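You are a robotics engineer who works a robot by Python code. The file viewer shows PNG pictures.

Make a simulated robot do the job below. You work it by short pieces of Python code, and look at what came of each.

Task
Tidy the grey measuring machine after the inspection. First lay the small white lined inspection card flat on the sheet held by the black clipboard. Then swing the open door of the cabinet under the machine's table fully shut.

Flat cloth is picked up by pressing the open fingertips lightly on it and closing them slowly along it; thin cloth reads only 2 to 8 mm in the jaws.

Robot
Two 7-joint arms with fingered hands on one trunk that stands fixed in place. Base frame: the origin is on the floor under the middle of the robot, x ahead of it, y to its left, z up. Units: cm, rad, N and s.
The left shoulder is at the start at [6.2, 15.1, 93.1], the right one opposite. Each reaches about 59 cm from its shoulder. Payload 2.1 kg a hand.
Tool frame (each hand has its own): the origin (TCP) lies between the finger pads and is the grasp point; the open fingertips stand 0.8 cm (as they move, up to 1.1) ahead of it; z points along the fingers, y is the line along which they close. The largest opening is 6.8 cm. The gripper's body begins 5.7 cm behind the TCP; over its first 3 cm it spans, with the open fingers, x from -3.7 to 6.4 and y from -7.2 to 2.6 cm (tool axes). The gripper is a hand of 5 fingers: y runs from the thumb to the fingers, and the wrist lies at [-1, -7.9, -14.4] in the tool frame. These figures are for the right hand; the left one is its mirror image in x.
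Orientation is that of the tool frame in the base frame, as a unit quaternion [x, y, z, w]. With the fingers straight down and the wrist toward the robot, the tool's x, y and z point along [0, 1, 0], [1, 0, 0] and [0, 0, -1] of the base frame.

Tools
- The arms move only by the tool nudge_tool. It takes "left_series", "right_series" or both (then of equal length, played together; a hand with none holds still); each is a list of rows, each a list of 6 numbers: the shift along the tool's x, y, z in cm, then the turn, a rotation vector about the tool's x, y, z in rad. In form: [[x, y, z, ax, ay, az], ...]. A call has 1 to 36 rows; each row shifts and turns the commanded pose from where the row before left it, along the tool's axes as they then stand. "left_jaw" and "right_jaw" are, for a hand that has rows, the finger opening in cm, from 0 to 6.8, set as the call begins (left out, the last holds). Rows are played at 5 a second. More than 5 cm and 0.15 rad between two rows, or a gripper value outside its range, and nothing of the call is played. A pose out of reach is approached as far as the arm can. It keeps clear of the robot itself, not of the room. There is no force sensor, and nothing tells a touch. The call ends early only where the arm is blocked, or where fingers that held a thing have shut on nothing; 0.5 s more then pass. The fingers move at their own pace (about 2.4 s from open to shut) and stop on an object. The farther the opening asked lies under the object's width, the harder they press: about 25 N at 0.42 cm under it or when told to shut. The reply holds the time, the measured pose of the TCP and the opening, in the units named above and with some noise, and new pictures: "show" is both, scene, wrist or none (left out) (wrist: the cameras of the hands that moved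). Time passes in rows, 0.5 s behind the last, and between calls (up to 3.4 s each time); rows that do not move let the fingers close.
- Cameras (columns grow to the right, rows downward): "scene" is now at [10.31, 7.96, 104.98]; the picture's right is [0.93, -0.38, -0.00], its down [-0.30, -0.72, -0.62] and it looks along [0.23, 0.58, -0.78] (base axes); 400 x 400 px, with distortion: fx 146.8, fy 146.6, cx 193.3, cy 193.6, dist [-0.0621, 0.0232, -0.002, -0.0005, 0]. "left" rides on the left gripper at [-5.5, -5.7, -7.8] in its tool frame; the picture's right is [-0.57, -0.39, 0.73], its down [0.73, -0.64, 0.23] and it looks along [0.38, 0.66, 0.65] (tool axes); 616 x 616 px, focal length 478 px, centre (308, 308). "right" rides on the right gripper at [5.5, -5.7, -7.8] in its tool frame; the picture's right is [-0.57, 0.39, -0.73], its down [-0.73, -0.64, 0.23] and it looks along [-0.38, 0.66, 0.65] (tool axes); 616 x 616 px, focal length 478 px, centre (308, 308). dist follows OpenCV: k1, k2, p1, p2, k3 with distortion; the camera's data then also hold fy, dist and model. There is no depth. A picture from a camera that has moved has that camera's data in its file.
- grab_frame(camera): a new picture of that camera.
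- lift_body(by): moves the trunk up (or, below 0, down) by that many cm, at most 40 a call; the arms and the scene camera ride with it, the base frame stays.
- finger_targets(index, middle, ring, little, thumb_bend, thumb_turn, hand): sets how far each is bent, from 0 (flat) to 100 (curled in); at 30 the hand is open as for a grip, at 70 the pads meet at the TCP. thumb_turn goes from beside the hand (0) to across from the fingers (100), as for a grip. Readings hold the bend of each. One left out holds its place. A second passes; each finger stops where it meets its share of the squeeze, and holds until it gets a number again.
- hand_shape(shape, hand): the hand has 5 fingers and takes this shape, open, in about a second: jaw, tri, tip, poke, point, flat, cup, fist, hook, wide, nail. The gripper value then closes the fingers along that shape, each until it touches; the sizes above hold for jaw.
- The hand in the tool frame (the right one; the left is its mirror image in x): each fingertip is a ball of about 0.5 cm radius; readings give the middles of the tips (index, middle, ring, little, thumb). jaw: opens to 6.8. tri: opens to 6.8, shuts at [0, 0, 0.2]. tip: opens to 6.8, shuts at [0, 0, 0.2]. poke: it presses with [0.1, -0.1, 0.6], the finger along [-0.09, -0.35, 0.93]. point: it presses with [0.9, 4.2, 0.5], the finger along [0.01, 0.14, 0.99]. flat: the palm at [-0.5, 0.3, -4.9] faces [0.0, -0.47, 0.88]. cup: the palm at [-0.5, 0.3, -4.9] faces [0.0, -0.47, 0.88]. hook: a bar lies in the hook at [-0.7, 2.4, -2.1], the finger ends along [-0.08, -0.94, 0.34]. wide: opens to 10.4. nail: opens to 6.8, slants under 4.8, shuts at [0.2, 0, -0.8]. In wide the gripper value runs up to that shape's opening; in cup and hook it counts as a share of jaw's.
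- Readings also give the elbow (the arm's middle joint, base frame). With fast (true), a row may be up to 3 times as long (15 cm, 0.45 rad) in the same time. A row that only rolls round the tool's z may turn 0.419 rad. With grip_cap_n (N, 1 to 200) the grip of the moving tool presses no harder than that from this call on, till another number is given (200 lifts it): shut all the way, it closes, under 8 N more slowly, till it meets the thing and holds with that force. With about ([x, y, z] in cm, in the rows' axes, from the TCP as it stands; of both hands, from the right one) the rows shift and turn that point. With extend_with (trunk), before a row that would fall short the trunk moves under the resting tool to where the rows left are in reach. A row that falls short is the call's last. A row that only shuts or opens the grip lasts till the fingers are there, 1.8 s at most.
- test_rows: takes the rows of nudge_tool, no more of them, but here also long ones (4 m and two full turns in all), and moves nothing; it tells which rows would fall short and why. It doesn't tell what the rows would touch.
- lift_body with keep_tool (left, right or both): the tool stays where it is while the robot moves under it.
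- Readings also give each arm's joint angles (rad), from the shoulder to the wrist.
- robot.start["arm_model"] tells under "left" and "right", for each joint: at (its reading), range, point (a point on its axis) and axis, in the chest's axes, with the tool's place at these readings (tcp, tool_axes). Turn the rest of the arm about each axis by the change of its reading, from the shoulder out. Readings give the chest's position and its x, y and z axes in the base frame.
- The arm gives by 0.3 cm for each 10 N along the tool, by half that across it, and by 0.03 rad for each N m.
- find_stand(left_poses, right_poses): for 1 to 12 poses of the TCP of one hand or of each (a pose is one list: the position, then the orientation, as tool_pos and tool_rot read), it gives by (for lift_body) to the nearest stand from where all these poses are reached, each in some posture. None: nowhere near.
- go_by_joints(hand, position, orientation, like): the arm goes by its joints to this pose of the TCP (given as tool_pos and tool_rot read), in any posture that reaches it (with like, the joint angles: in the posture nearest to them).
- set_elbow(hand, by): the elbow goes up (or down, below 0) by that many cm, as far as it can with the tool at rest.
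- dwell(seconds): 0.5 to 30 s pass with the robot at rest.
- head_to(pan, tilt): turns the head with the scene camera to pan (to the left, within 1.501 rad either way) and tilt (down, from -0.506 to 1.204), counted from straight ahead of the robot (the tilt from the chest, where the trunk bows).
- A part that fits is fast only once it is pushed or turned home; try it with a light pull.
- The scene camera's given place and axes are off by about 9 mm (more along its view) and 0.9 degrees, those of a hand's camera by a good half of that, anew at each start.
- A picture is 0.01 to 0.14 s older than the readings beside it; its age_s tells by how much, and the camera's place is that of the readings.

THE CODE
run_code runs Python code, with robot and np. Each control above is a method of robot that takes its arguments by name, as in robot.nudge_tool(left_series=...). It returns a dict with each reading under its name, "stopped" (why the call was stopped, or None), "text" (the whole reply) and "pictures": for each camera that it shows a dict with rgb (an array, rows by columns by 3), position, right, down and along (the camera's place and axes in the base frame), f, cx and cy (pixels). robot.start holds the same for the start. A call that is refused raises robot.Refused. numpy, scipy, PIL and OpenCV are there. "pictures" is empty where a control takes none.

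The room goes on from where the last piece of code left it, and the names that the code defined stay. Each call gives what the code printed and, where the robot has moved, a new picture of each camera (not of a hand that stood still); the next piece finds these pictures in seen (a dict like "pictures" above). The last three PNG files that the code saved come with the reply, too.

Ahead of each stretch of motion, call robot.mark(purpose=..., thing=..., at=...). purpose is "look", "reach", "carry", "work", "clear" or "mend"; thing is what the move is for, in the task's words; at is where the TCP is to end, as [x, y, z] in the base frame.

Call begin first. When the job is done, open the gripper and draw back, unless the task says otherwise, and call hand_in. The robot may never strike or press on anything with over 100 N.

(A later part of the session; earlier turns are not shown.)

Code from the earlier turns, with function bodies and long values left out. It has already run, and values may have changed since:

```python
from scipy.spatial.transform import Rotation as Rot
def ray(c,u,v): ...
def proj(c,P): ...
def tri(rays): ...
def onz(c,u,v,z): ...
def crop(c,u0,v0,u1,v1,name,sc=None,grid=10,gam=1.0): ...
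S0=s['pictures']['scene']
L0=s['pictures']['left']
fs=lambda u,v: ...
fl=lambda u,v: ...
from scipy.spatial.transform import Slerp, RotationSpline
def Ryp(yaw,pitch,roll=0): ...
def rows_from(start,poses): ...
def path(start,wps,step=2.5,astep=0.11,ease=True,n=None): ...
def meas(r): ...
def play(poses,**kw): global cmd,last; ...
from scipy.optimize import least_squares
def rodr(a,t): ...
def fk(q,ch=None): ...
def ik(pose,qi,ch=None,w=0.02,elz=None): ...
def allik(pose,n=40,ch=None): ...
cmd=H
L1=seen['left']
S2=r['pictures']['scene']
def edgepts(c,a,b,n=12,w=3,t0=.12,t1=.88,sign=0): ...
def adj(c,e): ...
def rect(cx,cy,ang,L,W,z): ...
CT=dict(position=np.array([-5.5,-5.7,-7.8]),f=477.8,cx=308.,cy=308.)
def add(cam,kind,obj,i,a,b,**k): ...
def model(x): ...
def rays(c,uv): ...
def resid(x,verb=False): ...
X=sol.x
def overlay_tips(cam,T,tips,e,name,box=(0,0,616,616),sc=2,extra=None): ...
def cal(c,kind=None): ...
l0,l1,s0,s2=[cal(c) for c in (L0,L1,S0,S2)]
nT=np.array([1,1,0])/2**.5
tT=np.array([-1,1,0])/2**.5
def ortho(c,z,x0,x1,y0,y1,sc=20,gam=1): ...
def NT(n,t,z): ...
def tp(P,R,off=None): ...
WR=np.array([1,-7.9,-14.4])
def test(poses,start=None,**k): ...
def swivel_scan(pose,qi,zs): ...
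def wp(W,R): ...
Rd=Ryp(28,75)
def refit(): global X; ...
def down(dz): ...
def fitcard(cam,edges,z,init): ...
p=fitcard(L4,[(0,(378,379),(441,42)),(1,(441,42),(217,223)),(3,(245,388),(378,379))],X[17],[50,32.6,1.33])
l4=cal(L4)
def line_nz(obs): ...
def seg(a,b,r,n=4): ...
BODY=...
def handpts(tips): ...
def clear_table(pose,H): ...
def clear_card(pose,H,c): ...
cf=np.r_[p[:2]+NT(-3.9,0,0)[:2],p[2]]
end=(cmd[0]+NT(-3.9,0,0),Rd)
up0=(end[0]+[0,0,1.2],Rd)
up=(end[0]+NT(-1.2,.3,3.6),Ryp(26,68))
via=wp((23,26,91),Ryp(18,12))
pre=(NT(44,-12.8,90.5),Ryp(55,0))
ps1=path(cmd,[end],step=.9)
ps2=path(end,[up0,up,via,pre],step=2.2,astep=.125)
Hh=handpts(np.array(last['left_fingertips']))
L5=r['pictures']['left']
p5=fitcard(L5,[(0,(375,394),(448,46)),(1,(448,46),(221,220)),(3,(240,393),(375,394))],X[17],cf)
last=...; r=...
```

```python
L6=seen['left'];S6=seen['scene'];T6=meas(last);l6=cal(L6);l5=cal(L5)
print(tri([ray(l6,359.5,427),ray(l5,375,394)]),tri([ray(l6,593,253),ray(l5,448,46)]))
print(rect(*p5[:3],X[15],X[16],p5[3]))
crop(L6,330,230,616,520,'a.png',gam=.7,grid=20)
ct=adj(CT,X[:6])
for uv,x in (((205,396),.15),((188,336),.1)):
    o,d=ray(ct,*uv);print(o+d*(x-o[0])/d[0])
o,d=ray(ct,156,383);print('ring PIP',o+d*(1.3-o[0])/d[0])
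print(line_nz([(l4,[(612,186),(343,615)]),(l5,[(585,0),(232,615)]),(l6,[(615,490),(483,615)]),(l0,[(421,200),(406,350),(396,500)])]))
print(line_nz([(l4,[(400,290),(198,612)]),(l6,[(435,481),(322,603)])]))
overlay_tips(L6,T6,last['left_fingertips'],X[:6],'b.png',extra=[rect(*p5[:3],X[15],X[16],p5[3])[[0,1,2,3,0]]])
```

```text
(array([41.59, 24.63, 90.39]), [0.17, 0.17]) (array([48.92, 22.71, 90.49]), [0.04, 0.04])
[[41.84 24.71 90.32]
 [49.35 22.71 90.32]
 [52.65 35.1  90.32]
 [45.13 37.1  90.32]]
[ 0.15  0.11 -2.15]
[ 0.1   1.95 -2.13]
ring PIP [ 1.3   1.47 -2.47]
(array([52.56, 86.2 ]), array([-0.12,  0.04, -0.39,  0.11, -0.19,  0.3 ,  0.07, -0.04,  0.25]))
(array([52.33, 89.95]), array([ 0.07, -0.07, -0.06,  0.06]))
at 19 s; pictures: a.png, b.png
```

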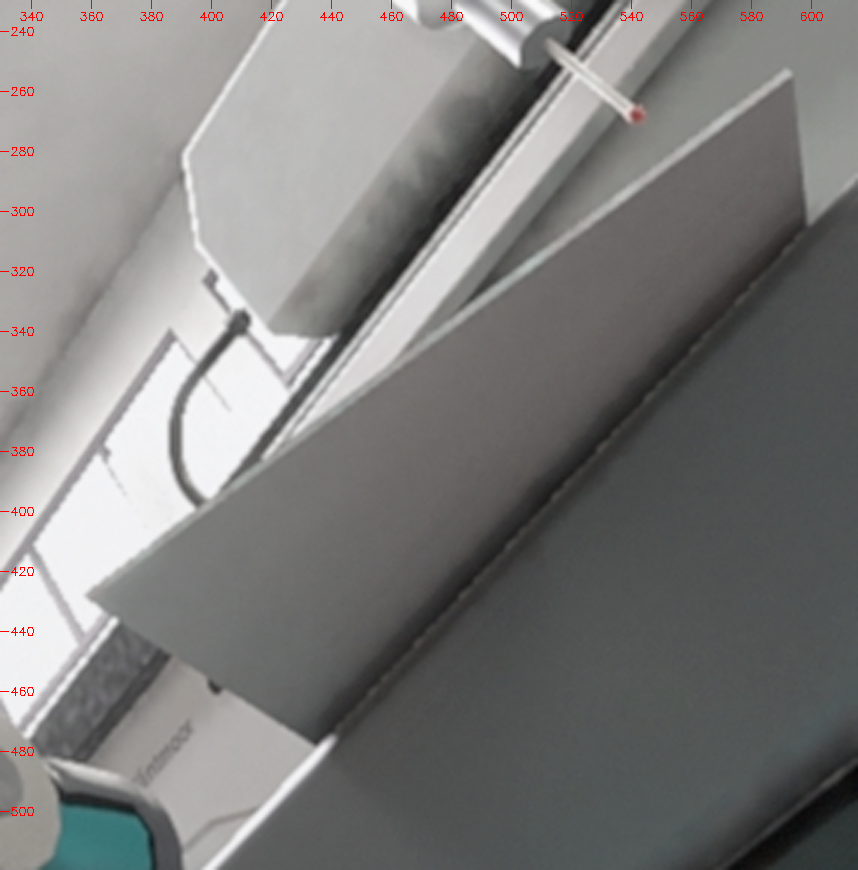

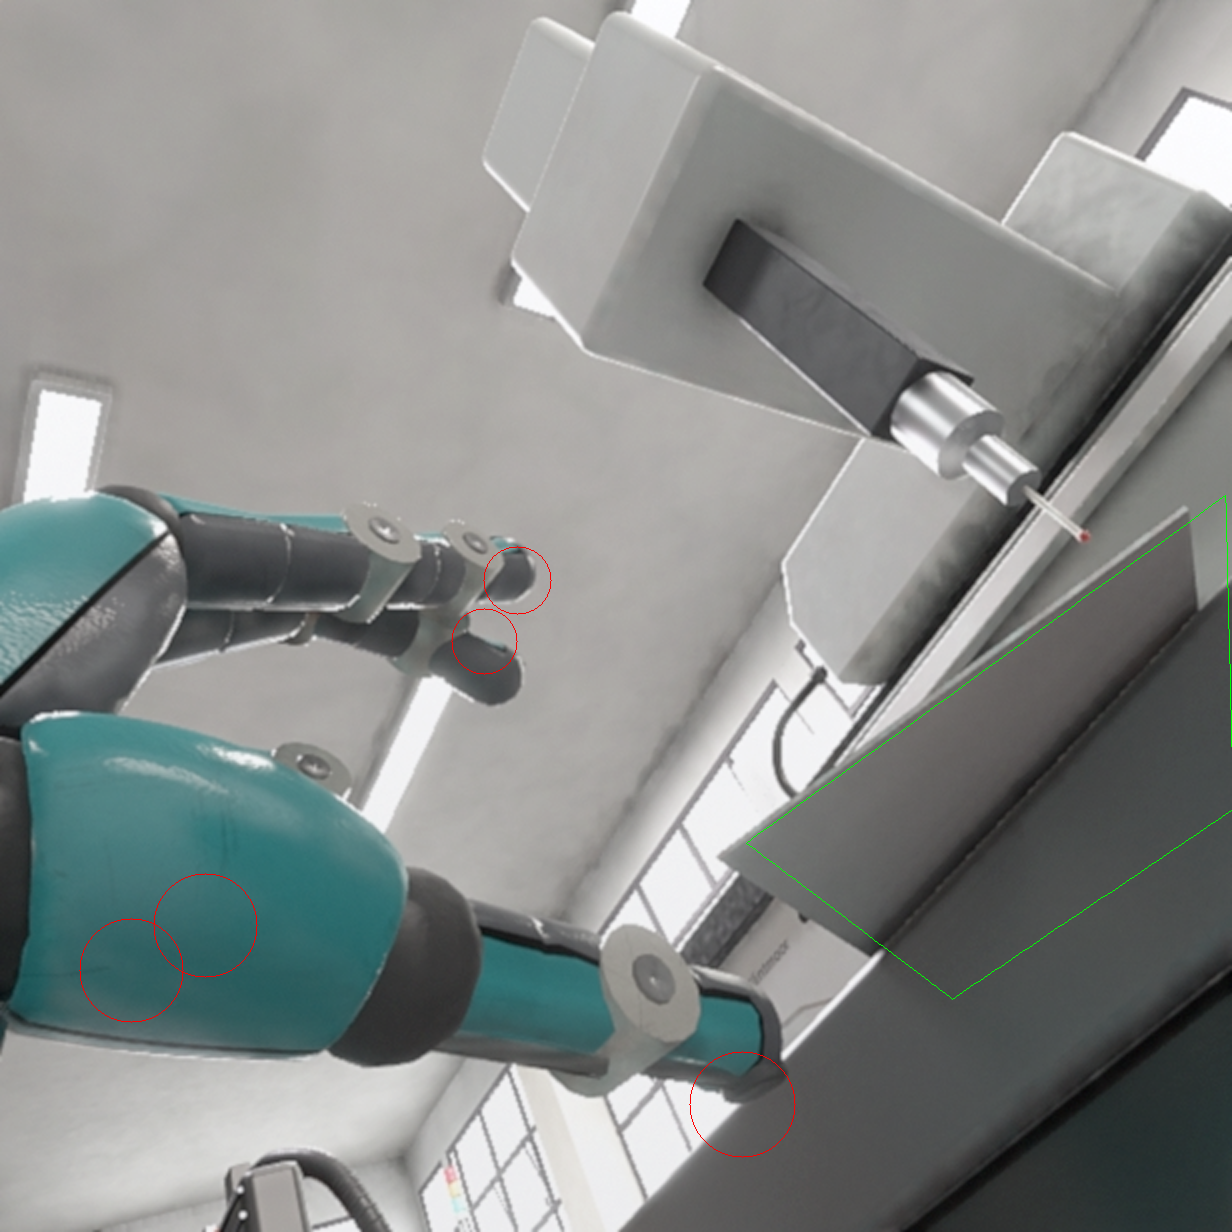

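```python
ang=np.radians(75.4);u=np.array([np.cos(ang),np.sin(ang),0]);v=np.array([-u[1],u[0],0])
corner=np.array([41.6,24.62,90.28])
Rg=Ryp(65,0)
pk=tp(corner+1.4*u-2.8*v,Rg,np.array([0,0,.2]));print(pk[0],pk[0]@nT)
ps=path(cmd,[pk],step=1.1);print(test(ps))
robot.mark(purpose='reach',thing='inspection card',at=pk[0].round(1).tolist())
r=play(ps,left_jaw=2.4);print(r['left_fingertips'])
```

```text
[44.58 25.09 90.28] 49.26108620244541
every row is in reach
rows 7 stopped None | cmd [44.58 25.09 90.28] meas [44.45 25.16 90.21] err [-0.13  0.07 -0.07] rot err [-2.  5. -1.] mrad
 elbow [20.62, 24.27, 79.79] q [0.929, 0.525, -0.817, 1.62, -1.398, -1.663, 1.213] w 2.19 bend [55.0, 56.0, 95.0, 97.0, 57.0, 100.0] chest [4.71, 0.02, 93.51]
[[-0.51, 1.72, 0.25], [0.58, 1.58, 0.28], [1.72, -0.51, -3.74], [2.42, -0.5, -4.14], [-0.01, -1.72, 0.17]]
at 21 s; pictures: scene, left
```

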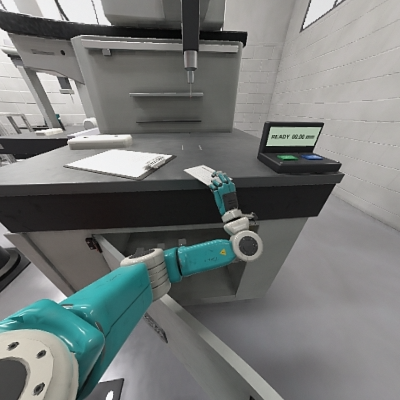

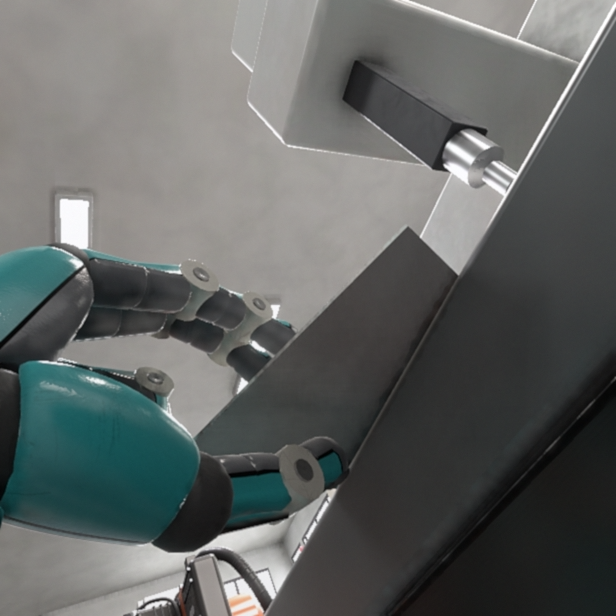

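```python
L7=seen['left'];T7=meas(last);l7=cal(L7)
print(tri([ray(l6,593,253),ray(l7,408,225.5),ray(l5,448,46)]))
for z in (90.25,90.45):
  for uv in ((408,225.5),(300,332),(197,435)):
    P=onz(l7,*uv,z);print(z,P,T7[1].inv().apply(P-T7[0]))
overlay_tips(L7,T7,last['left_fingertips'],X[:6],'b.png',(120,200,480,560),3)
```

```text
(array([48.9 , 22.7 , 90.49]), [0.05, 0.01, 0.04])
90.25 [48.82 22.43 90.25] [-5.11  0.06 -0.62]
90.25 [45.9  23.23 90.25] [-2.14  0.04 -1.13]
90.25 [42.58 24.18 90.25] [ 1.27  0.03 -1.68]
90.45 [48.88 22.65 90.45] [-5.08  0.26 -0.4 ]
90.45 [45.87 23.47 90.45] [-2.    0.24 -0.93]
90.45 [42.45 24.45 90.45] [ 1.51  0.23 -1.5 ]
at 21 s; pictures: b.png
```

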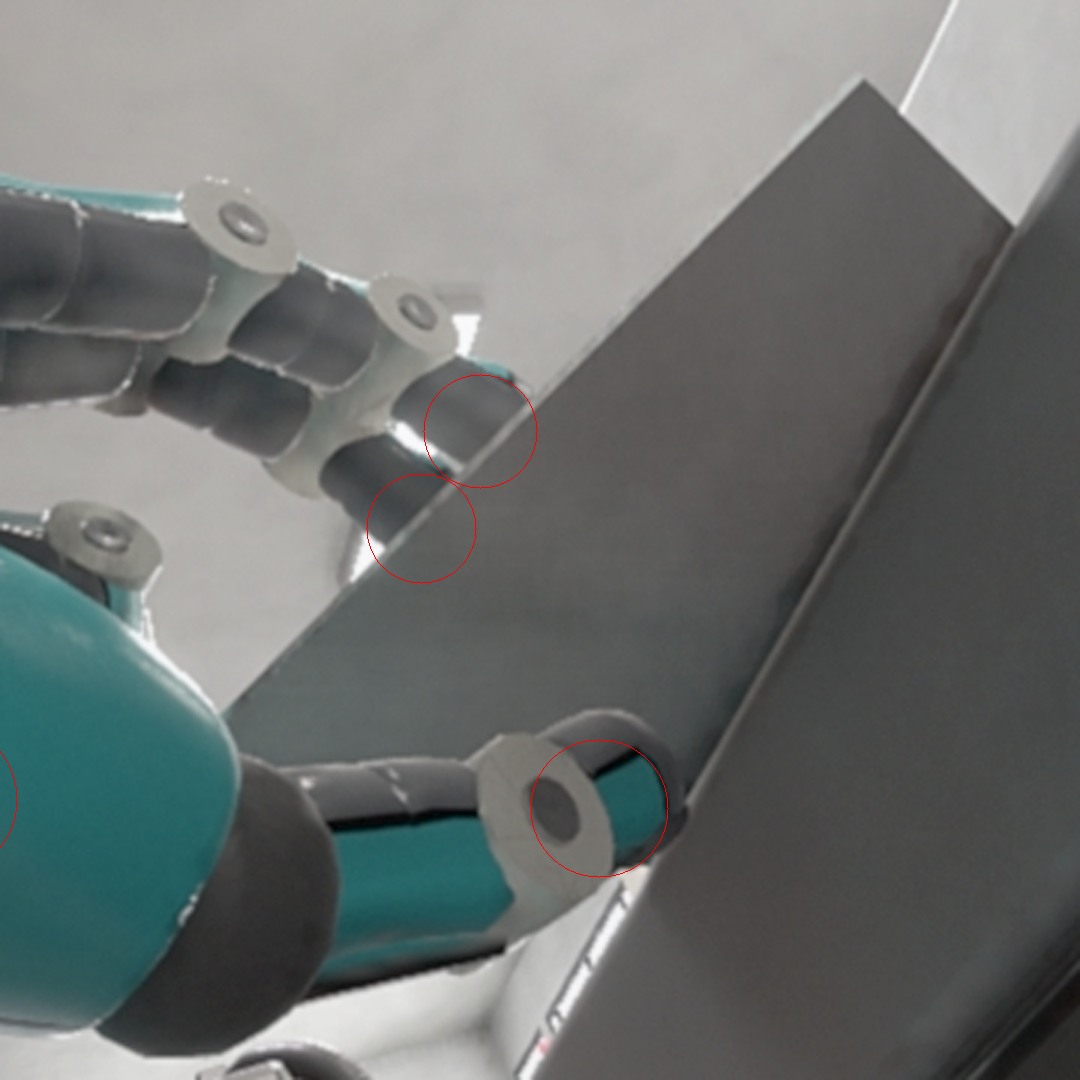

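```python
q=(cmd[0]+[0,0,.1],cmd[1])
r=play([q]*5,left_jaw=0,grip_cap_n=12);print(r['left_fingertips'])
```

```text
rows 5 stopped None | cmd [44.58 25.09 90.38] meas [44.62 25.14 90.24] err [ 0.04  0.05 -0.14] rot err [-2.  5. -4.] mrad
 elbow [20.88, 24.24, 79.66] q [0.934, 0.52, -0.817, 1.613, -1.398, -1.662, 1.213] w 0.01 bend [69.0, 71.0, 98.0, 99.0, 70.0, 100.0] chest [4.7, 0.02, 93.52]
[[-0.78, 0.13, 0.3], [0.49, 0.36, 0.22], [1.63, -0.55, -3.96], [2.35, -0.52, -4.28], [0.01, -0.5, 0.2]]
at 22 s; pictures: scene, left
```

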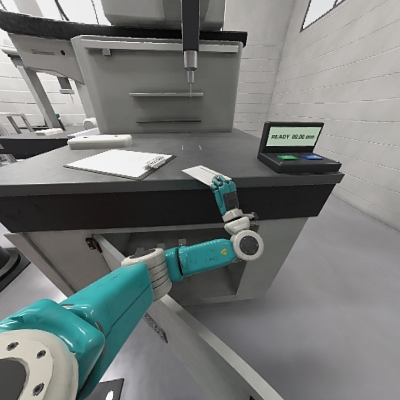

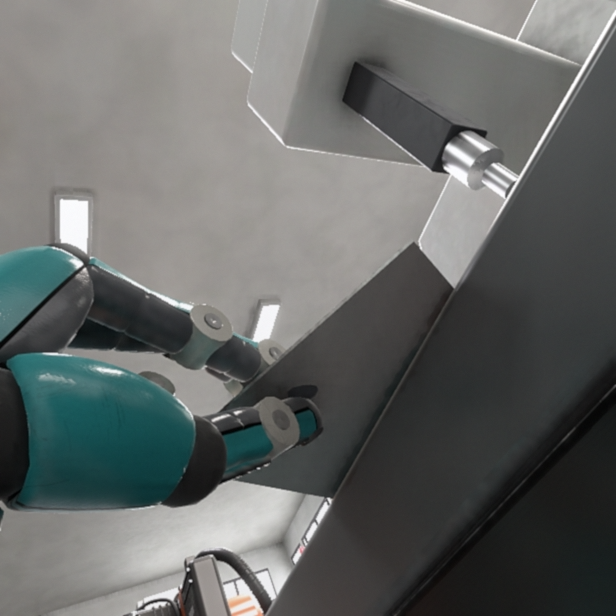

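```python
L8=seen['left'];S8=seen['scene'];T8=meas(last)
overlay_tips(L8,T8,last['left_fingertips'],X[:6],'b.png',(160,220,480,540),3)
crop(S8,160,145,260,215,'a.png')
r=robot.grab_frame(camera='left');print(r['text'][:600])
```

```text
taken
at 22 s; pictures: b.png, a.png
```

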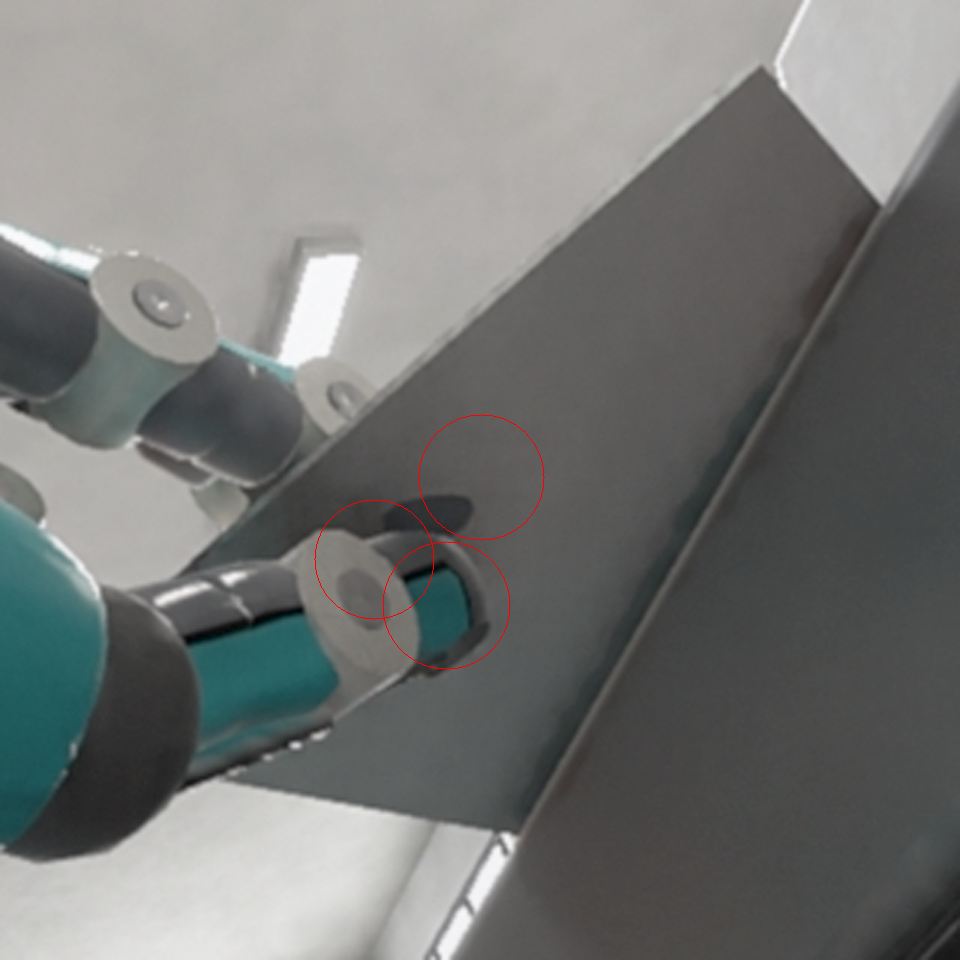

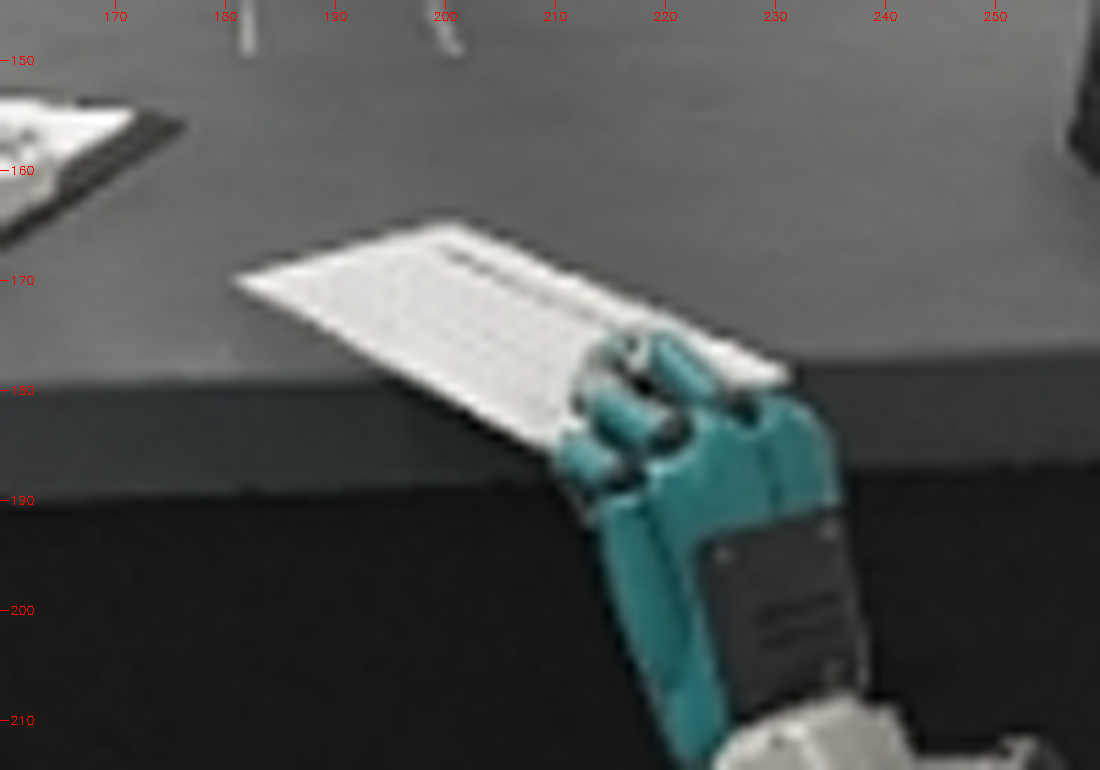

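```python
robot.mark(purpose='carry',thing='inspection card',at=[37,54.5,96])
a=(cmd[0]+[0,0,2],Rg);b=(cmd[0]+NT(1.5,1.5,7.5),Ryp(63,10))
ps=path(cmd,[a,b],step=1.3)
Hh=handpts(np.array(last['left_fingertips']));print([round(clear_table(q,Hh),1) for q in ps],test(ps))
r=play(ps,grip_cap_n=7);print(r['left_fingertips'])
```

```text
[np.float64(1.5), np.float64(1.9), np.float64(2.4), np.float64(3.2), np.float64(4.0), np.float64(4.8), np.float64(5.6), np.float64(6.1), np.float64(6.3)] every row is in reach
rows 9 stopped None | cmd [44.58 27.21 97.88] meas [44.51 27.21 97.88] err [-0.07  0.    0.  ] rot err [-3. -2.  3.] mrad
 elbow [22.78, 25.46, 82.99] q [1.101, 0.559, -0.654, 1.806, -1.094, -1.597, 0.911] w 0.01 bend [70.0, 70.0, 100.0, 100.0, 70.0, 100.0] chest [4.72, 0.03, 93.51]
[[-0.7, 0.21, 0.32], [0.4, 0.43, 0.13], [1.58, -0.3, -4.3], [2.4, -0.4, -4.6], [-0.13, -0.47, 0.2]]
at 24 s; pictures: scene, left
```

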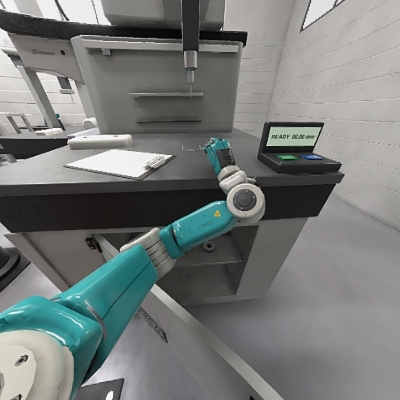

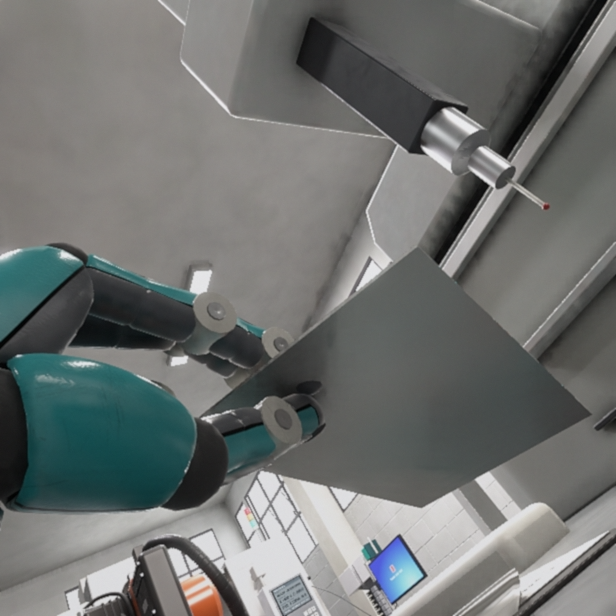

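```python
L9=seen['left'];T9=meas(last)
CL,CW=12.75,7.65
CQ=np.array([[CW/2,0,-CL/2],[-CW/2,0,-CL/2],[-CW/2,0,CL/2],[CW/2,0,CL/2]]) # card frame like the tool frame
def cardpose(cam,edges,init,verb=True):
    c=cal(cam);E=[(i,rays(c,edgepts(cam,a,b,w=2.5))) for i,a,b in edges]
    def f(p):
        Q=init[0]+p[:3]+(init[1]*Rot.from_rotvec(p[3:])).apply(CQ);o=[]
        for i,d in E:
            n=np.cross(Q[i]-c['position'],Q[(i+1)%4]-c['position']);o.append(d@n/np.linalg.norm(n)*c['f'])
        return np.concatenate(o)
    r=least_squares(f,np.zeros(6),loss='soft_l1',f_scale=.4);print('rms',np.sqrt(np.mean(r.fun**2)))
    return init[0]+r.x[:3],init[1]*Rot.from_rotvec(r.x[3:])
cp=cardpose(L9,[(0,(204,414),(418,246)),(1,(418,246),(591,414)),(2,(591,414),(422,506)),(3,(422,506),(266,470))],(T9[0]+T9[1].apply([0,0,5]),T9[1]))
inh=(T9[1].inv().apply(cp[0]-T9[0]),T9[1].inv()*cp[1])
print(inh[0],np.degrees(inh[1].as_rotvec()));print(inh[0]+inh[1].apply(CQ));print(inh[1].inv().apply(np.array(last['left_fingertips'])-inh[0]))
print(model(X)['sheet'])
```

```text
rms 0.48169019454417367
[-0.08 -0.32  4.99] [4.18 9.18 7.53]
[[ 2.62  0.59 -1.88]
 [-4.87 -0.45 -0.7 ]
 [-2.78 -1.24 11.85]
 [ 4.7  -0.2  10.67]]
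[[ 0.19  0.22 -4.73]
 [ 1.32  0.28 -4.75]
 [ 3.06 -0.95 -8.87]
 [ 3.9  -1.18 -9.03]
 [ 0.67 -0.54 -4.71]]
[[32.65 42.13 90.55]
 [52.27 49.83 90.55]
 [41.37 77.63 90.55]
 [21.74 69.93 90.55]]
at 24 s; pictures: none, as the robot has not moved
```

```python
l0,l1,s0,s2=[cal(c) for c in (L0,L1,S0,S2)]
print('clip',tri([ray(l0,304,440),ray(s2,152,166.5),ray(s0,248,96.5)]),tri([ray(l0,300,477),ray(s2,144,168.5),ray(s0,235,93)]),tri([ray(l0,298,456),ray(s2,149,165),ray(s0,242.5,91)]))
SH=model(X)['sheet'];ZS=90.58
def sheetco(P):
    a=(SH[1]-SH[0]);a/=np.linalg.norm(a);b=(SH[3]-SH[0]);b/=np.linalg.norm(b);P=np.atleast_2d(P)-SH[0];return np.c_[P@a,P@b,P[:,2]]
def clear_box(pose,H,lo,hi):
    P=sheetco(pose[0]+pose[1].apply(H[:,:3]));return (np.linalg.norm(np.maximum(np.maximum(np.array(lo)-P,P-hi),0),axis=1)-H[:,3]).min()
clear_clip=lambda q,H:clear_box(q,H,[5,-1.5,-1],[16,3.5,1.8]);clear_board=lambda q,H:clear_box(q,H,[-1,-2,-1],[22,31,0])
psi=76;uc=np.array([np.cos(np.radians(psi)),np.sin(np.radians(psi)),0]);vc=np.array([-uc[1],uc[0],0])
Cf=np.array([37.2,59.6,ZS]);Ft=Cf+uc*CL/2
def landing(th,dz):
    Rc=Ryp(psi,th);Pc=Ft+[0,0,dz]-Rc.apply([0,0,CL/2]);R=Rc*inh[1].inv();return (Pc-R.apply(inh[0]),R)
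land=landing(32,.5);print(land[0],land[1].apply([0,0,1]))
over=landing(30,3.6);over=(over[0]-uc*1.5,over[1])
mid=(np.array([40,41,101.]),Ryp(65,22,-4))
ps=path(cmd,[mid,over,land],step=2.2)
for q in ps:print(q[0],'tab %.1f board %.1f clip %.1f'%(clear_table(q,Hh),clear_board(q,Hh),clear_clip(q,Hh)),'cardlow',(q[0]+q[1].apply(inh[0]+inh[1].apply(CQ)))[:,2].min().round(1), sheetco(q[0]+q[1].apply(inh[0]+inh[1].apply(CQ)))[2:,1])
print(test(ps+[tp(Cf-uc*6.4+[0,0,.8],Ryp(70,62),np.array([0,-2.5,.15]))]))
print(sheetco(Cf+Ryp(psi,0).apply(CQ)))
qq=np.array(last['left_joint angles'])
for q in ps:
    qq,e=ik(q,qq);F=fk(qq)[2];print(qq,F[3],F[5],(F[5]@nT).round(1))
```

```text
clip (array([39.33, 44.11, 90.78]), [0.21, 0.36, 0.56]) (array([37.26, 46.39, 90.62]), [0.24, 0.35, 0.25]) (array([38.25, 44.8 , 91.61]), [0.27, 0.19, 0.1])
[35.54 56.66 96.97] [ 0.36  0.82 -0.45]
[44.35 27.91 98.15] tab 6.4 board 16.4 clip 16.1 cardlow 94.8 [-12.    -7.05]
[43.86 29.41 98.7 ] tab 6.2 board 15.3 clip 14.8 cardlow 95.1 [-10.43  -5.49]
[43.2  31.42 99.36] tab 6.1 board 13.8 clip 13.3 cardlow 95.4 [-8.35 -3.42]
[42.54 33.43 99.94] tab 6.2 board 12.6 clip 11.8 cardlow 95.7 [-6.27 -1.36]
[ 41.87  35.44 100.41] tab 6.3 board 11.5 clip 10.5 cardlow 95.8 [-4.19  0.7 ]
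[ 41.19  37.46 100.75] tab 6.4 board 10.6 clip 9.3 cardlow 95.9 [-2.12  2.76]
[ 40.51  39.48 100.95] tab 6.6 board 9.9 clip 8.4 cardlow 95.8 [-0.05  4.81]
[ 39.82  41.52 101.  ] tab 6.7 board 9.2 clip 7.7 cardlow 95.6 [2.04 6.87]
[ 39.    43.67 100.96] tab 6.7 board 7.9 clip 7.3 cardlow 95.5 [4.36 9.14]
[ 38.07  45.93 100.88] tab 6.8 board 6.8 clip 7.0 cardlow 95.4 [ 6.81 11.53]
[ 37.14  48.19 100.75] tab 6.6 board 6.2 clip 6.9 cardlow 95.3 [ 9.26 13.93]
[ 36.29  50.37 100.55] tab 6.2 board 5.7 clip 5.7 cardlow 95.1 [11.61 16.21]
[ 35.61  52.38 100.29] tab 5.8 board 5.4 clip 5.1 cardlow 94.8 [13.72 18.27]
[35.21 54.12 99.97] tab 5.3 board 5.1 clip 4.6 cardlow 94.4 [15.5  19.97]
[35.17 55.51 99.34] tab 4.8 board 4.5 clip 4.1 cardlow 93.7 [16.76 21.2 ]
[35.4  56.32 97.77] tab 3.3 board 3.2 clip 2.7 cardlow 92.0 [17.36 21.79]
[35.54 56.66 96.97] tab 2.6 board 2.4 clip 2.0 cardlow 91.1 [17.58 22.01]
every row is in reach
[[ 3.81 11.62  0.03]
 [10.04  7.19  0.03]
 [17.43 17.58  0.03]
 [11.2  22.01  0.03]]
[ 1.11  0.57 -0.64  1.78 -1.07 -1.58  0.92] [22.57 25.51 83.14] [36.44 14.42 93.01] 36.0
[ 1.11  0.61 -0.6   1.81 -1.02 -1.57  0.91] [22.19 26.34 83.43] [36.01 15.76 93.9 ] 36.6
[ 1.1   0.66 -0.54  1.83 -0.95 -1.56  0.89] [21.65 27.4  83.84] [35.44 17.56 95.04] 37.5
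[ 1.09  0.71 -0.47  1.85 -0.87 -1.55  0.88] [21.06 28.41 84.25] [34.87 19.38 96.1 ] 38.4
[ 1.09  0.76 -0.41  1.86 -0.8  -1.53  0.87] [20.41 29.35 84.66] [34.29 21.22 97.05] 39.3
[ 1.07  0.81 -0.35  1.86 -0.73 -1.51  0.87] [19.7  30.25 85.04] [33.72 23.08 97.88] 40.2
[ 1.06  0.85 -0.29  1.85 -0.66 -1.49  0.87] [18.94 31.08 85.4 ] [33.14 24.96 98.58] 41.1
[ 1.03  0.9  -0.23  1.83 -0.6  -1.46  0.88] [18.09 31.86 85.68] [32.57 26.87 99.02] 42.0
[ 0.98  0.95 -0.16  1.81 -0.55 -1.42  0.91] [17.   32.66 85.86] [31.94 28.92 99.1 ] 43.0
[ 0.92  1.01 -0.09  1.78 -0.51 -1.37  0.95] [15.84 33.41 86.05] [31.21 31.07 99.13] 44.0
[ 0.86  1.05 -0.01  1.74 -0.47 -1.31  0.99] [14.77 34.02 86.25] [30.47 33.23 99.12] 45.0
[ 0.81  1.08  0.07  1.68 -0.44 -1.25  1.02] [13.91 34.46 86.43] [29.81 35.32 99.05] 46.0
[ 0.77  1.1   0.12  1.62 -0.43 -1.19  1.05] [13.36 34.73 86.6 ] [29.32 37.23 98.91] 47.1
[ 0.77  1.12  0.15  1.55 -0.42 -1.13  1.08] [13.17 34.86 86.78] [29.11 38.88 98.72] 48.1
[ 0.78  1.12  0.15  1.47 -0.42 -1.08  1.1 ] [13.26 34.86 86.89] [29.18 40.21 98.32] 49.1
[ 0.75  1.1   0.16  1.42 -0.44 -1.04  1.14] [13.23 34.74 86.48] [29.4  41.01 97.04] 49.8
[ 0.74  1.09  0.16  1.4  -0.45 -1.02  1.16] [13.25 34.65 86.26] [29.55 41.34 96.38] 50.1
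at 24 s; pictures: scene
```

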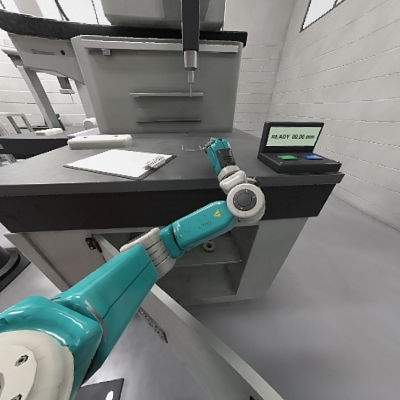

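```python
robot.mark(purpose='carry',thing='inspection card',at=land[0].round(1).tolist())
r=play(ps);print(r['left_fingertips'])
```

```text
rows 17 stopped None | cmd [35.54 56.66 96.97] meas [35.56 56.56 97.01] err [ 0.02 -0.1   0.04] rot err [0. 1. 4.] mrad
 elbow [12.8, 35.2, 86.66] q [0.696, 1.14, 0.166, 1.442, -0.41, -1.058, 1.182] w 0.01 bend [70.0, 70.0, 100.0, 100.0, 70.0, 100.0] chest [4.6, 0.25, 93.34]
[[-0.66, 0.23, 0.31], [0.59, 0.38, 0.34], [1.58, -0.3, -4.3], [2.4, -0.4, -4.6], [-0.07, -0.46, 0.24]]
at 28 s; pictures: scene, left
```

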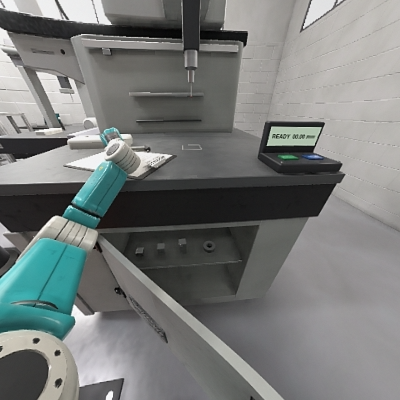

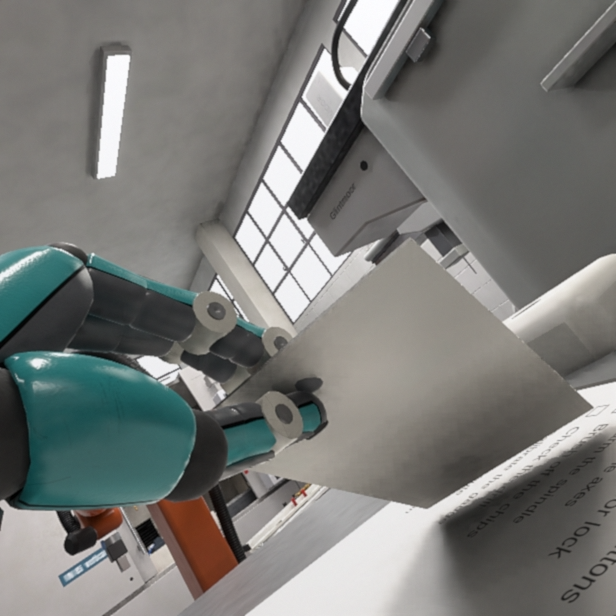

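```python
L10=seen['left'];T10=meas(last)
cp=cardpose(L10,[(0,(285,346),(410,237)),(1,(410,237),(595,408)),(2,(595,408),(428,508)),(3,(428,508),(255,470))],(T10[0]+T10[1].apply(inh[0]),T10[1]*inh[1]))
inh2=(T10[1].inv().apply(cp[0]-T10[0]),T10[1].inv()*cp[1])
print(inh2[0],np.degrees(inh2[1].as_rotvec()));Qw=cp[0]+cp[1].apply(CQ);print(Qw,sheetco(Qw));print(inh2[1].inv().apply(np.array(last['left_fingertips'])-inh2[0]))
Qs=Qw.copy();Qs[:,2]=90.55
overlay_tips(L10,T10,last['left_fingertips'],X[:6],'b.png',(160,200,616,616),2,extra=[SH[[0,1,2,3,0]],Qs[2:]])
```

```text
rms 0.3080173015180768
[-0.21 -0.2   5.09] [4.68 8.3  5.48]
[[32.49 56.26 97.87]
 [39.92 54.47 98.15]
 [42.68 64.85 91.29]
 [35.25 66.64 91.01]] [[ 5.01 13.21  7.32]
 [11.27  8.83  7.6 ]
 [17.64 17.49  0.74]
 [11.37 21.87  0.46]]
[[ 0.27  0.04 -4.81]
 [ 1.51  0.08 -4.61]
 [ 3.07 -1.09 -8.99]
 [ 3.91 -1.29 -9.15]
 [ 0.79 -0.7  -4.74]]
at 28 s; pictures: b.png
```

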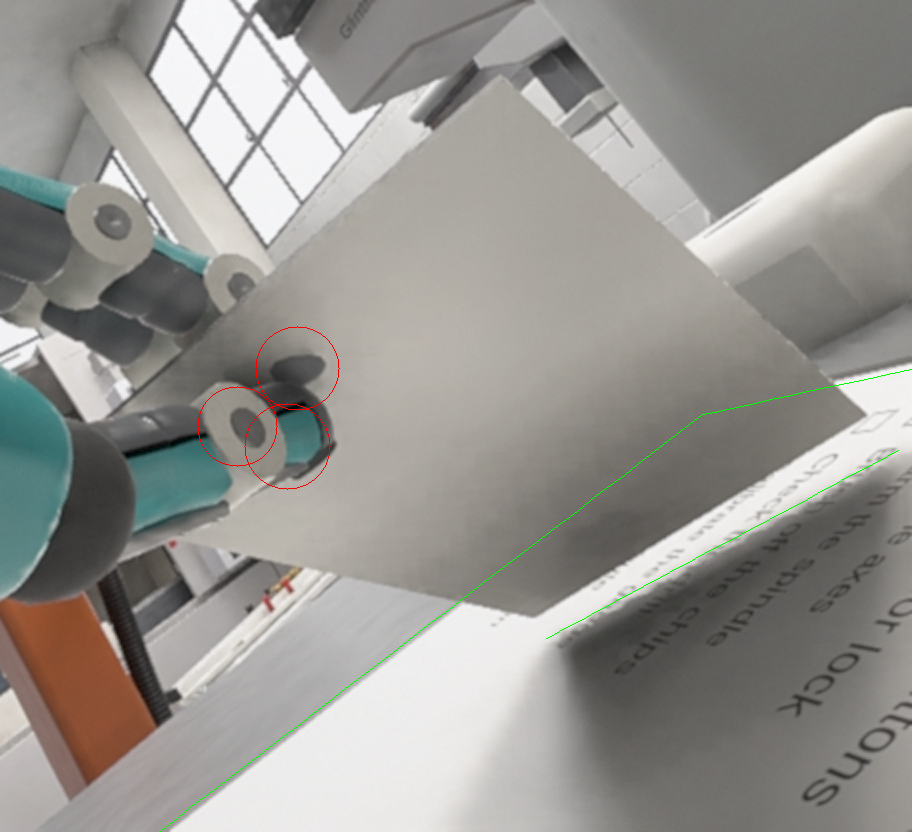

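```python
r=play([down(.5),down(.8)],show='wrist');L11=r['pictures']['left'];T11=meas(r);print(r['left_fingertips'])
th0=np.array([-.05,-.47,.22])
Pth=cmd[0]+cmd[1].apply(th0)
Ft=(Qw[2]+Qw[3])/2;Ft[2]=90.55
rel=Pth-Ft;print('thumb rel foot',rel@uc,rel@vc,rel[2],np.hypot(rel@uc,rel[2]))
R_end=Ryp(72,60,-3);sl=Slerp([0,1],Rot.concatenate([cmd[1],R_end]))
N=18;a0=np.arctan2(rel[2],-rel@uc);r0=np.hypot(rel@uc,rel[2]);a1=np.arcsin(.85/12.)
sm=lambda x:(lambda t:t*t*(3-2*t))(np.clip(x,0,1))
low=[]
for k in range(1,N+1):
    ty=-.47-min(2.0,.28*(k+1));off=np.array([-.05,ty,.2])
    f=k/N;a=a0+(a1-a0)*(1-(1-f)**1.35);a=min(a,a0-(-.47-ty)/11.)
    rad=r0+.55*sm(k/4)+.45*sm((k-8)/10)
    R=sl(sm((k-2)/(N-2)))
    q=tp(Ft-uc*rad*np.cos(a)+vc*(rel@vc)*(1-.5*sm(k/4))+[0,0,rad*np.sin(a)],R,off);low.append(q)
    tips=np.array(r['left_fingertips']);tips[4]=off;tips[:2,1]=-ty
    Hh=handpts(tips)
    print(k,q[0],'ang %.1f pitch %.1f tab %.1f board %.1f clip %.1f body %.1f'%(np.degrees(a),np.degrees(np.arcsin(-R.apply([0,0,1])[2])),clear_table(q,Hh),clear_board(q,Hh),clear_clip(q,Hh),clear_board(q,np.array(BODY))))
print(test(low))
```

```text
rows 2 stopped None | cmd [35.54 56.66 96.17] meas [35.76 56.75 96.31] err [0.22 0.09 0.14] rot err [-1.  1.  1.] mrad
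 elbow [12.36, 34.95, 86.37] q [0.67, 1.126, 0.178, 1.442, -0.429, -1.049, 1.203] w 0.01 bend [70.0, 70.0, 100.0, 100.0, 70.0, 100.0] chest [4.6, 0.25, 93.34]
[[-0.66, 0.23, 0.31], [0.59, 0.38, 0.34], [1.58, -0.3, -4.3], [2.4, -0.4, -4.6], [-0.07, -0.46, 0.24]]
thumb rel foot -9.678326587138644 0.9719815537389344 5.125669918517673 10.951826224009935
1 [35.54 56.61 96.19] ang 25.0 pitch 26.8 tab 1.8 board 1.7 clip 1.3 body 1.7
2 [35.62 56.43 96.25] ang 23.5 pitch 26.8 tab 1.9 board 1.7 clip 1.3 body 1.7
3 [35.72 56.26 96.3 ] ang 22.1 pitch 27.2 tab 2.1 board 1.9 clip 1.4 body 1.9
4 [35.76 56.23 96.29] ang 20.6 pitch 28.3 tab 2.4 board 2.1 clip 1.6 body 2.1
5 [35.76 56.32 96.24] ang 19.2 pitch 29.9 tab 2.7 board 2.5 clip 1.8 body 2.5
6 [35.79 56.44 96.16] ang 17.7 pitch 32.0 tab 3.2 board 2.9 clip 2.1 body 2.9
7 [35.82 56.47 95.89] ang 16.3 pitch 34.6 tab 3.0 board 2.7 clip 2.2 body 3.3
8 [35.86 56.48 95.54] ang 14.8 pitch 37.4 tab 2.7 board 2.4 clip 2.3 body 3.5
9 [35.9  56.49 95.2 ] ang 13.4 pitch 40.4 tab 2.5 board 2.1 clip 2.4 body 3.7
10 [35.94 56.49 94.86] ang 12.0 pitch 43.5 tab 2.2 board 1.9 clip 2.5 body 4.0
11 [35.97 56.47 94.53] ang 10.7 pitch 46.6 tab 2.0 board 1.6 clip 2.6 body 4.2
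12 [36.   56.45 94.21] ang 9.5 pitch 49.6 tab 1.7 board 1.4 clip 2.7 body 4.4
13 [36.02 56.42 93.9 ] ang 8.3 pitch 52.4 tab 1.5 board 1.1 clip 2.8 body 4.6
14 [36.04 56.39 93.6 ] ang 7.2 pitch 54.9 tab 1.3 board 0.9 clip 2.8 body 4.6
15 [36.05 56.35 93.33] ang 6.2 pitch 57.0 tab 1.1 board 0.7 clip 2.8 body 4.6
16 [36.06 56.32 93.1 ] ang 5.3 pitch 58.6 tab 0.9 board 0.5 clip 2.8 body 4.6
17 [36.07 56.3  92.91] ang 4.5 pitch 59.6 tab 0.7 board 0.4 clip 2.7 body 4.5
18 [36.07 56.29 92.8 ] ang 4.1 pitch 60.0 tab 0.6 board 0.3 clip 2.7 body 4.5
every row is in reach
at 29 s; pictures: scene, left
```

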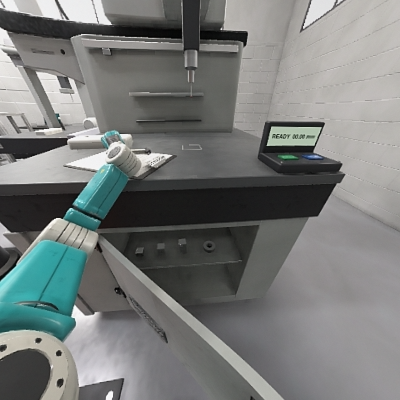

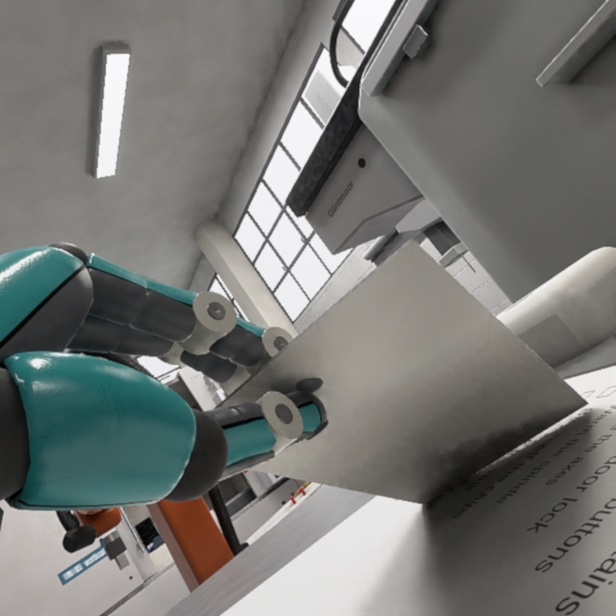

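```python
robot.mark(purpose='carry',thing='inspection card',at=low[-1][0].round(1).tolist())
r=play(low,left_jaw=4.0);print(r['left_fingertips']);T=meas(r);print(T[0]+T[1].apply(r['left_fingertips']))
```

```text
rows 18 stopped None | cmd [36.07 56.29 92.8 ] meas [36.13 56.36 92.84] err [0.06 0.07 0.04] rot err [ 1. -4. -1.] mrad
 elbow [16.48, 34.48, 89.92] q [1.22, 1.075, -0.072, 1.15, -0.035, -1.354, 0.651] w 3.95 bend [46.0, 46.0, 95.0, 97.0, 50.0, 100.0] chest [4.62, 0.25, 93.33]
[[-0.54, 2.47, 0.3], [0.61, 2.49, 0.14], [1.64, -0.35, -3.68], [2.44, -0.59, -4.07], [0.0, -2.57, 0.06]]
[[37.23 58.43 93.83]
 [36.1  58.68 93.95]
 [33.89 54.75 95.8 ]
 [33.01 54.58 95.99]
 [35.58 54.23 91.5 ]]
at 34 s; pictures: scene, left
```

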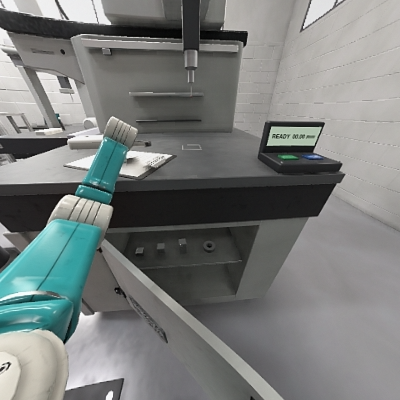

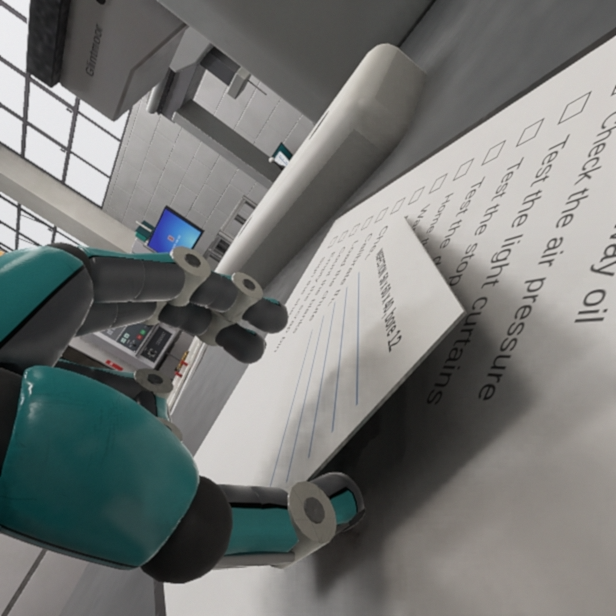

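```python
L12=seen['left']
Pth=cmd[0]+cmd[1].apply([0,-2.57,.08]);sl=Slerp([0,1],Rot.concatenate([cmd[1],Ryp(70,70,-2)]))
out=[];N=11
for k in range(1,N+1):
    off=np.array([0,-2.57-min(1.0,.28*(k+1)),.08])
    q=tp(Pth-uc*2.6*(k/N)**1.3+[0,0,-.1*sm(k/4)],sl(sm(k/8)),off);out.append(q)
    tips=np.array(last['left_fingertips']);tips[4]=off;Hh=handpts(tips)
    print(q[0],round(clear_board(q,Hh),2),round(clear_clip(q,Hh),2))
print(test(out))
robot.mark(purpose='clear',thing='inspection card',at=out[-1][0].round(1).tolist())
r=play(out,left_jaw=6.0);print(r['left_fingertips']);T=meas(r);print(T[0]+T[1].apply(r['left_fingertips']))
```

```text
[36.17 56.66 93.05] 0.33 2.98
[36.22 56.75 93.09] 0.3 3.19
[36.25 56.74 93.05] 0.26 3.38
[36.25 56.57 92.93] 0.25 3.53
[36.24 56.38 92.83] 0.25 3.69
[36.22 56.16 92.73] 0.25 3.82
[36.18 55.93 92.67] 0.25 3.91
[36.12 55.67 92.64] 0.25 3.77
[36.06 55.39 92.64] 0.25 3.56
[35.98 55.11 92.64] 0.25 3.34
[35.91 54.81 92.64] 0.25 3.11
every row is in reach
rows 11 stopped None | cmd [35.91 54.81 92.64] meas [36.03 54.94 92.72] err [0.12 0.13 0.08] rot err [ 1. -1.  4.] mrad
 elbow [17.78, 33.74, 91.25] q [1.391, 1.037, -0.101, 1.063, 0.017, -1.484, 0.503] w 5.82 bend [35.0, 35.0, 95.0, 97.0, 37.0, 98.0] chest [4.62, 0.25, 93.33]
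[[-0.57, 3.5, 0.29], [0.59, 3.44, 0.26], [1.64, -0.35, -3.68], [2.44, -0.59, -4.07], [-0.06, -3.64, 0.19]]
[[37.6  57.99 93.65]
 [36.48 58.28 93.65]
 [33.94 53.94 96.04]
 [33.07 53.85 96.31]
 [35.07 51.72 91.29]]
at 36 s; pictures: scene, left
```

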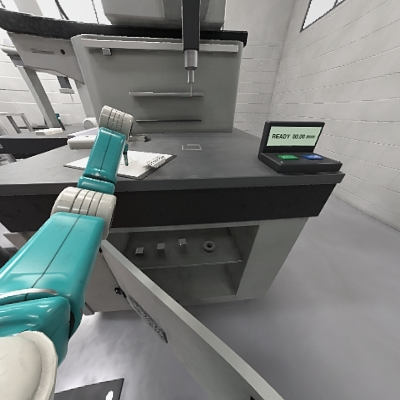

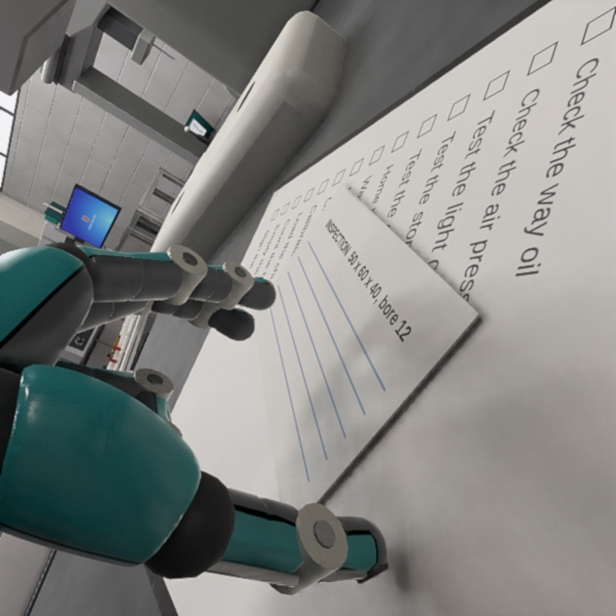

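```python
L13=seen['left'];S13=seen['scene'];l13=cal(L13)
print(sheetco([onz(l13,*uv,90.62) for uv in ((479,313),(348,184),(318,503))]))
crop(S2,70,215,160,310,'a.png',gam=.7)
crop(S13,130,280,310,400,'b.png',gam=.7)
print('opening top right',tri([ray(s0,344,199.7),ray(s2,258.5,224.7),ray(l0,496.5,152)]))
print('opening bottom right',tri([ray(s0,270,254.5),ray(s2,235,295)]))
print('opening top line',line_nz([(s0,[(200,161),(300,187)]),(s2,[(150,232),(240,226)]),(l0,[(493,200),(484,400)]),(cal(L5),[(570,532),(520,605)])]))
crop(L5,450,420,616,616,'c.png',gam=.7,grid=20)
```

```text
[[11.15  7.84  0.07]
 [18.02 17.89  0.07]
 [ 5.89 11.23  0.07]]
opening top right (array([61.24, 14.95, 69.6 ]), [0.19, 0.25, 0.09])
opening bottom right (array([55.58, 14.09, 25.34]), [0.33, 0.33])
opening top line (array([54. , 69.3]), array([-0.  , -0.51,  0.53,  0.15, -0.16,  0.11, -0.09, -0.04]))
at 36 s; pictures: a.png, b.png, c.png
```

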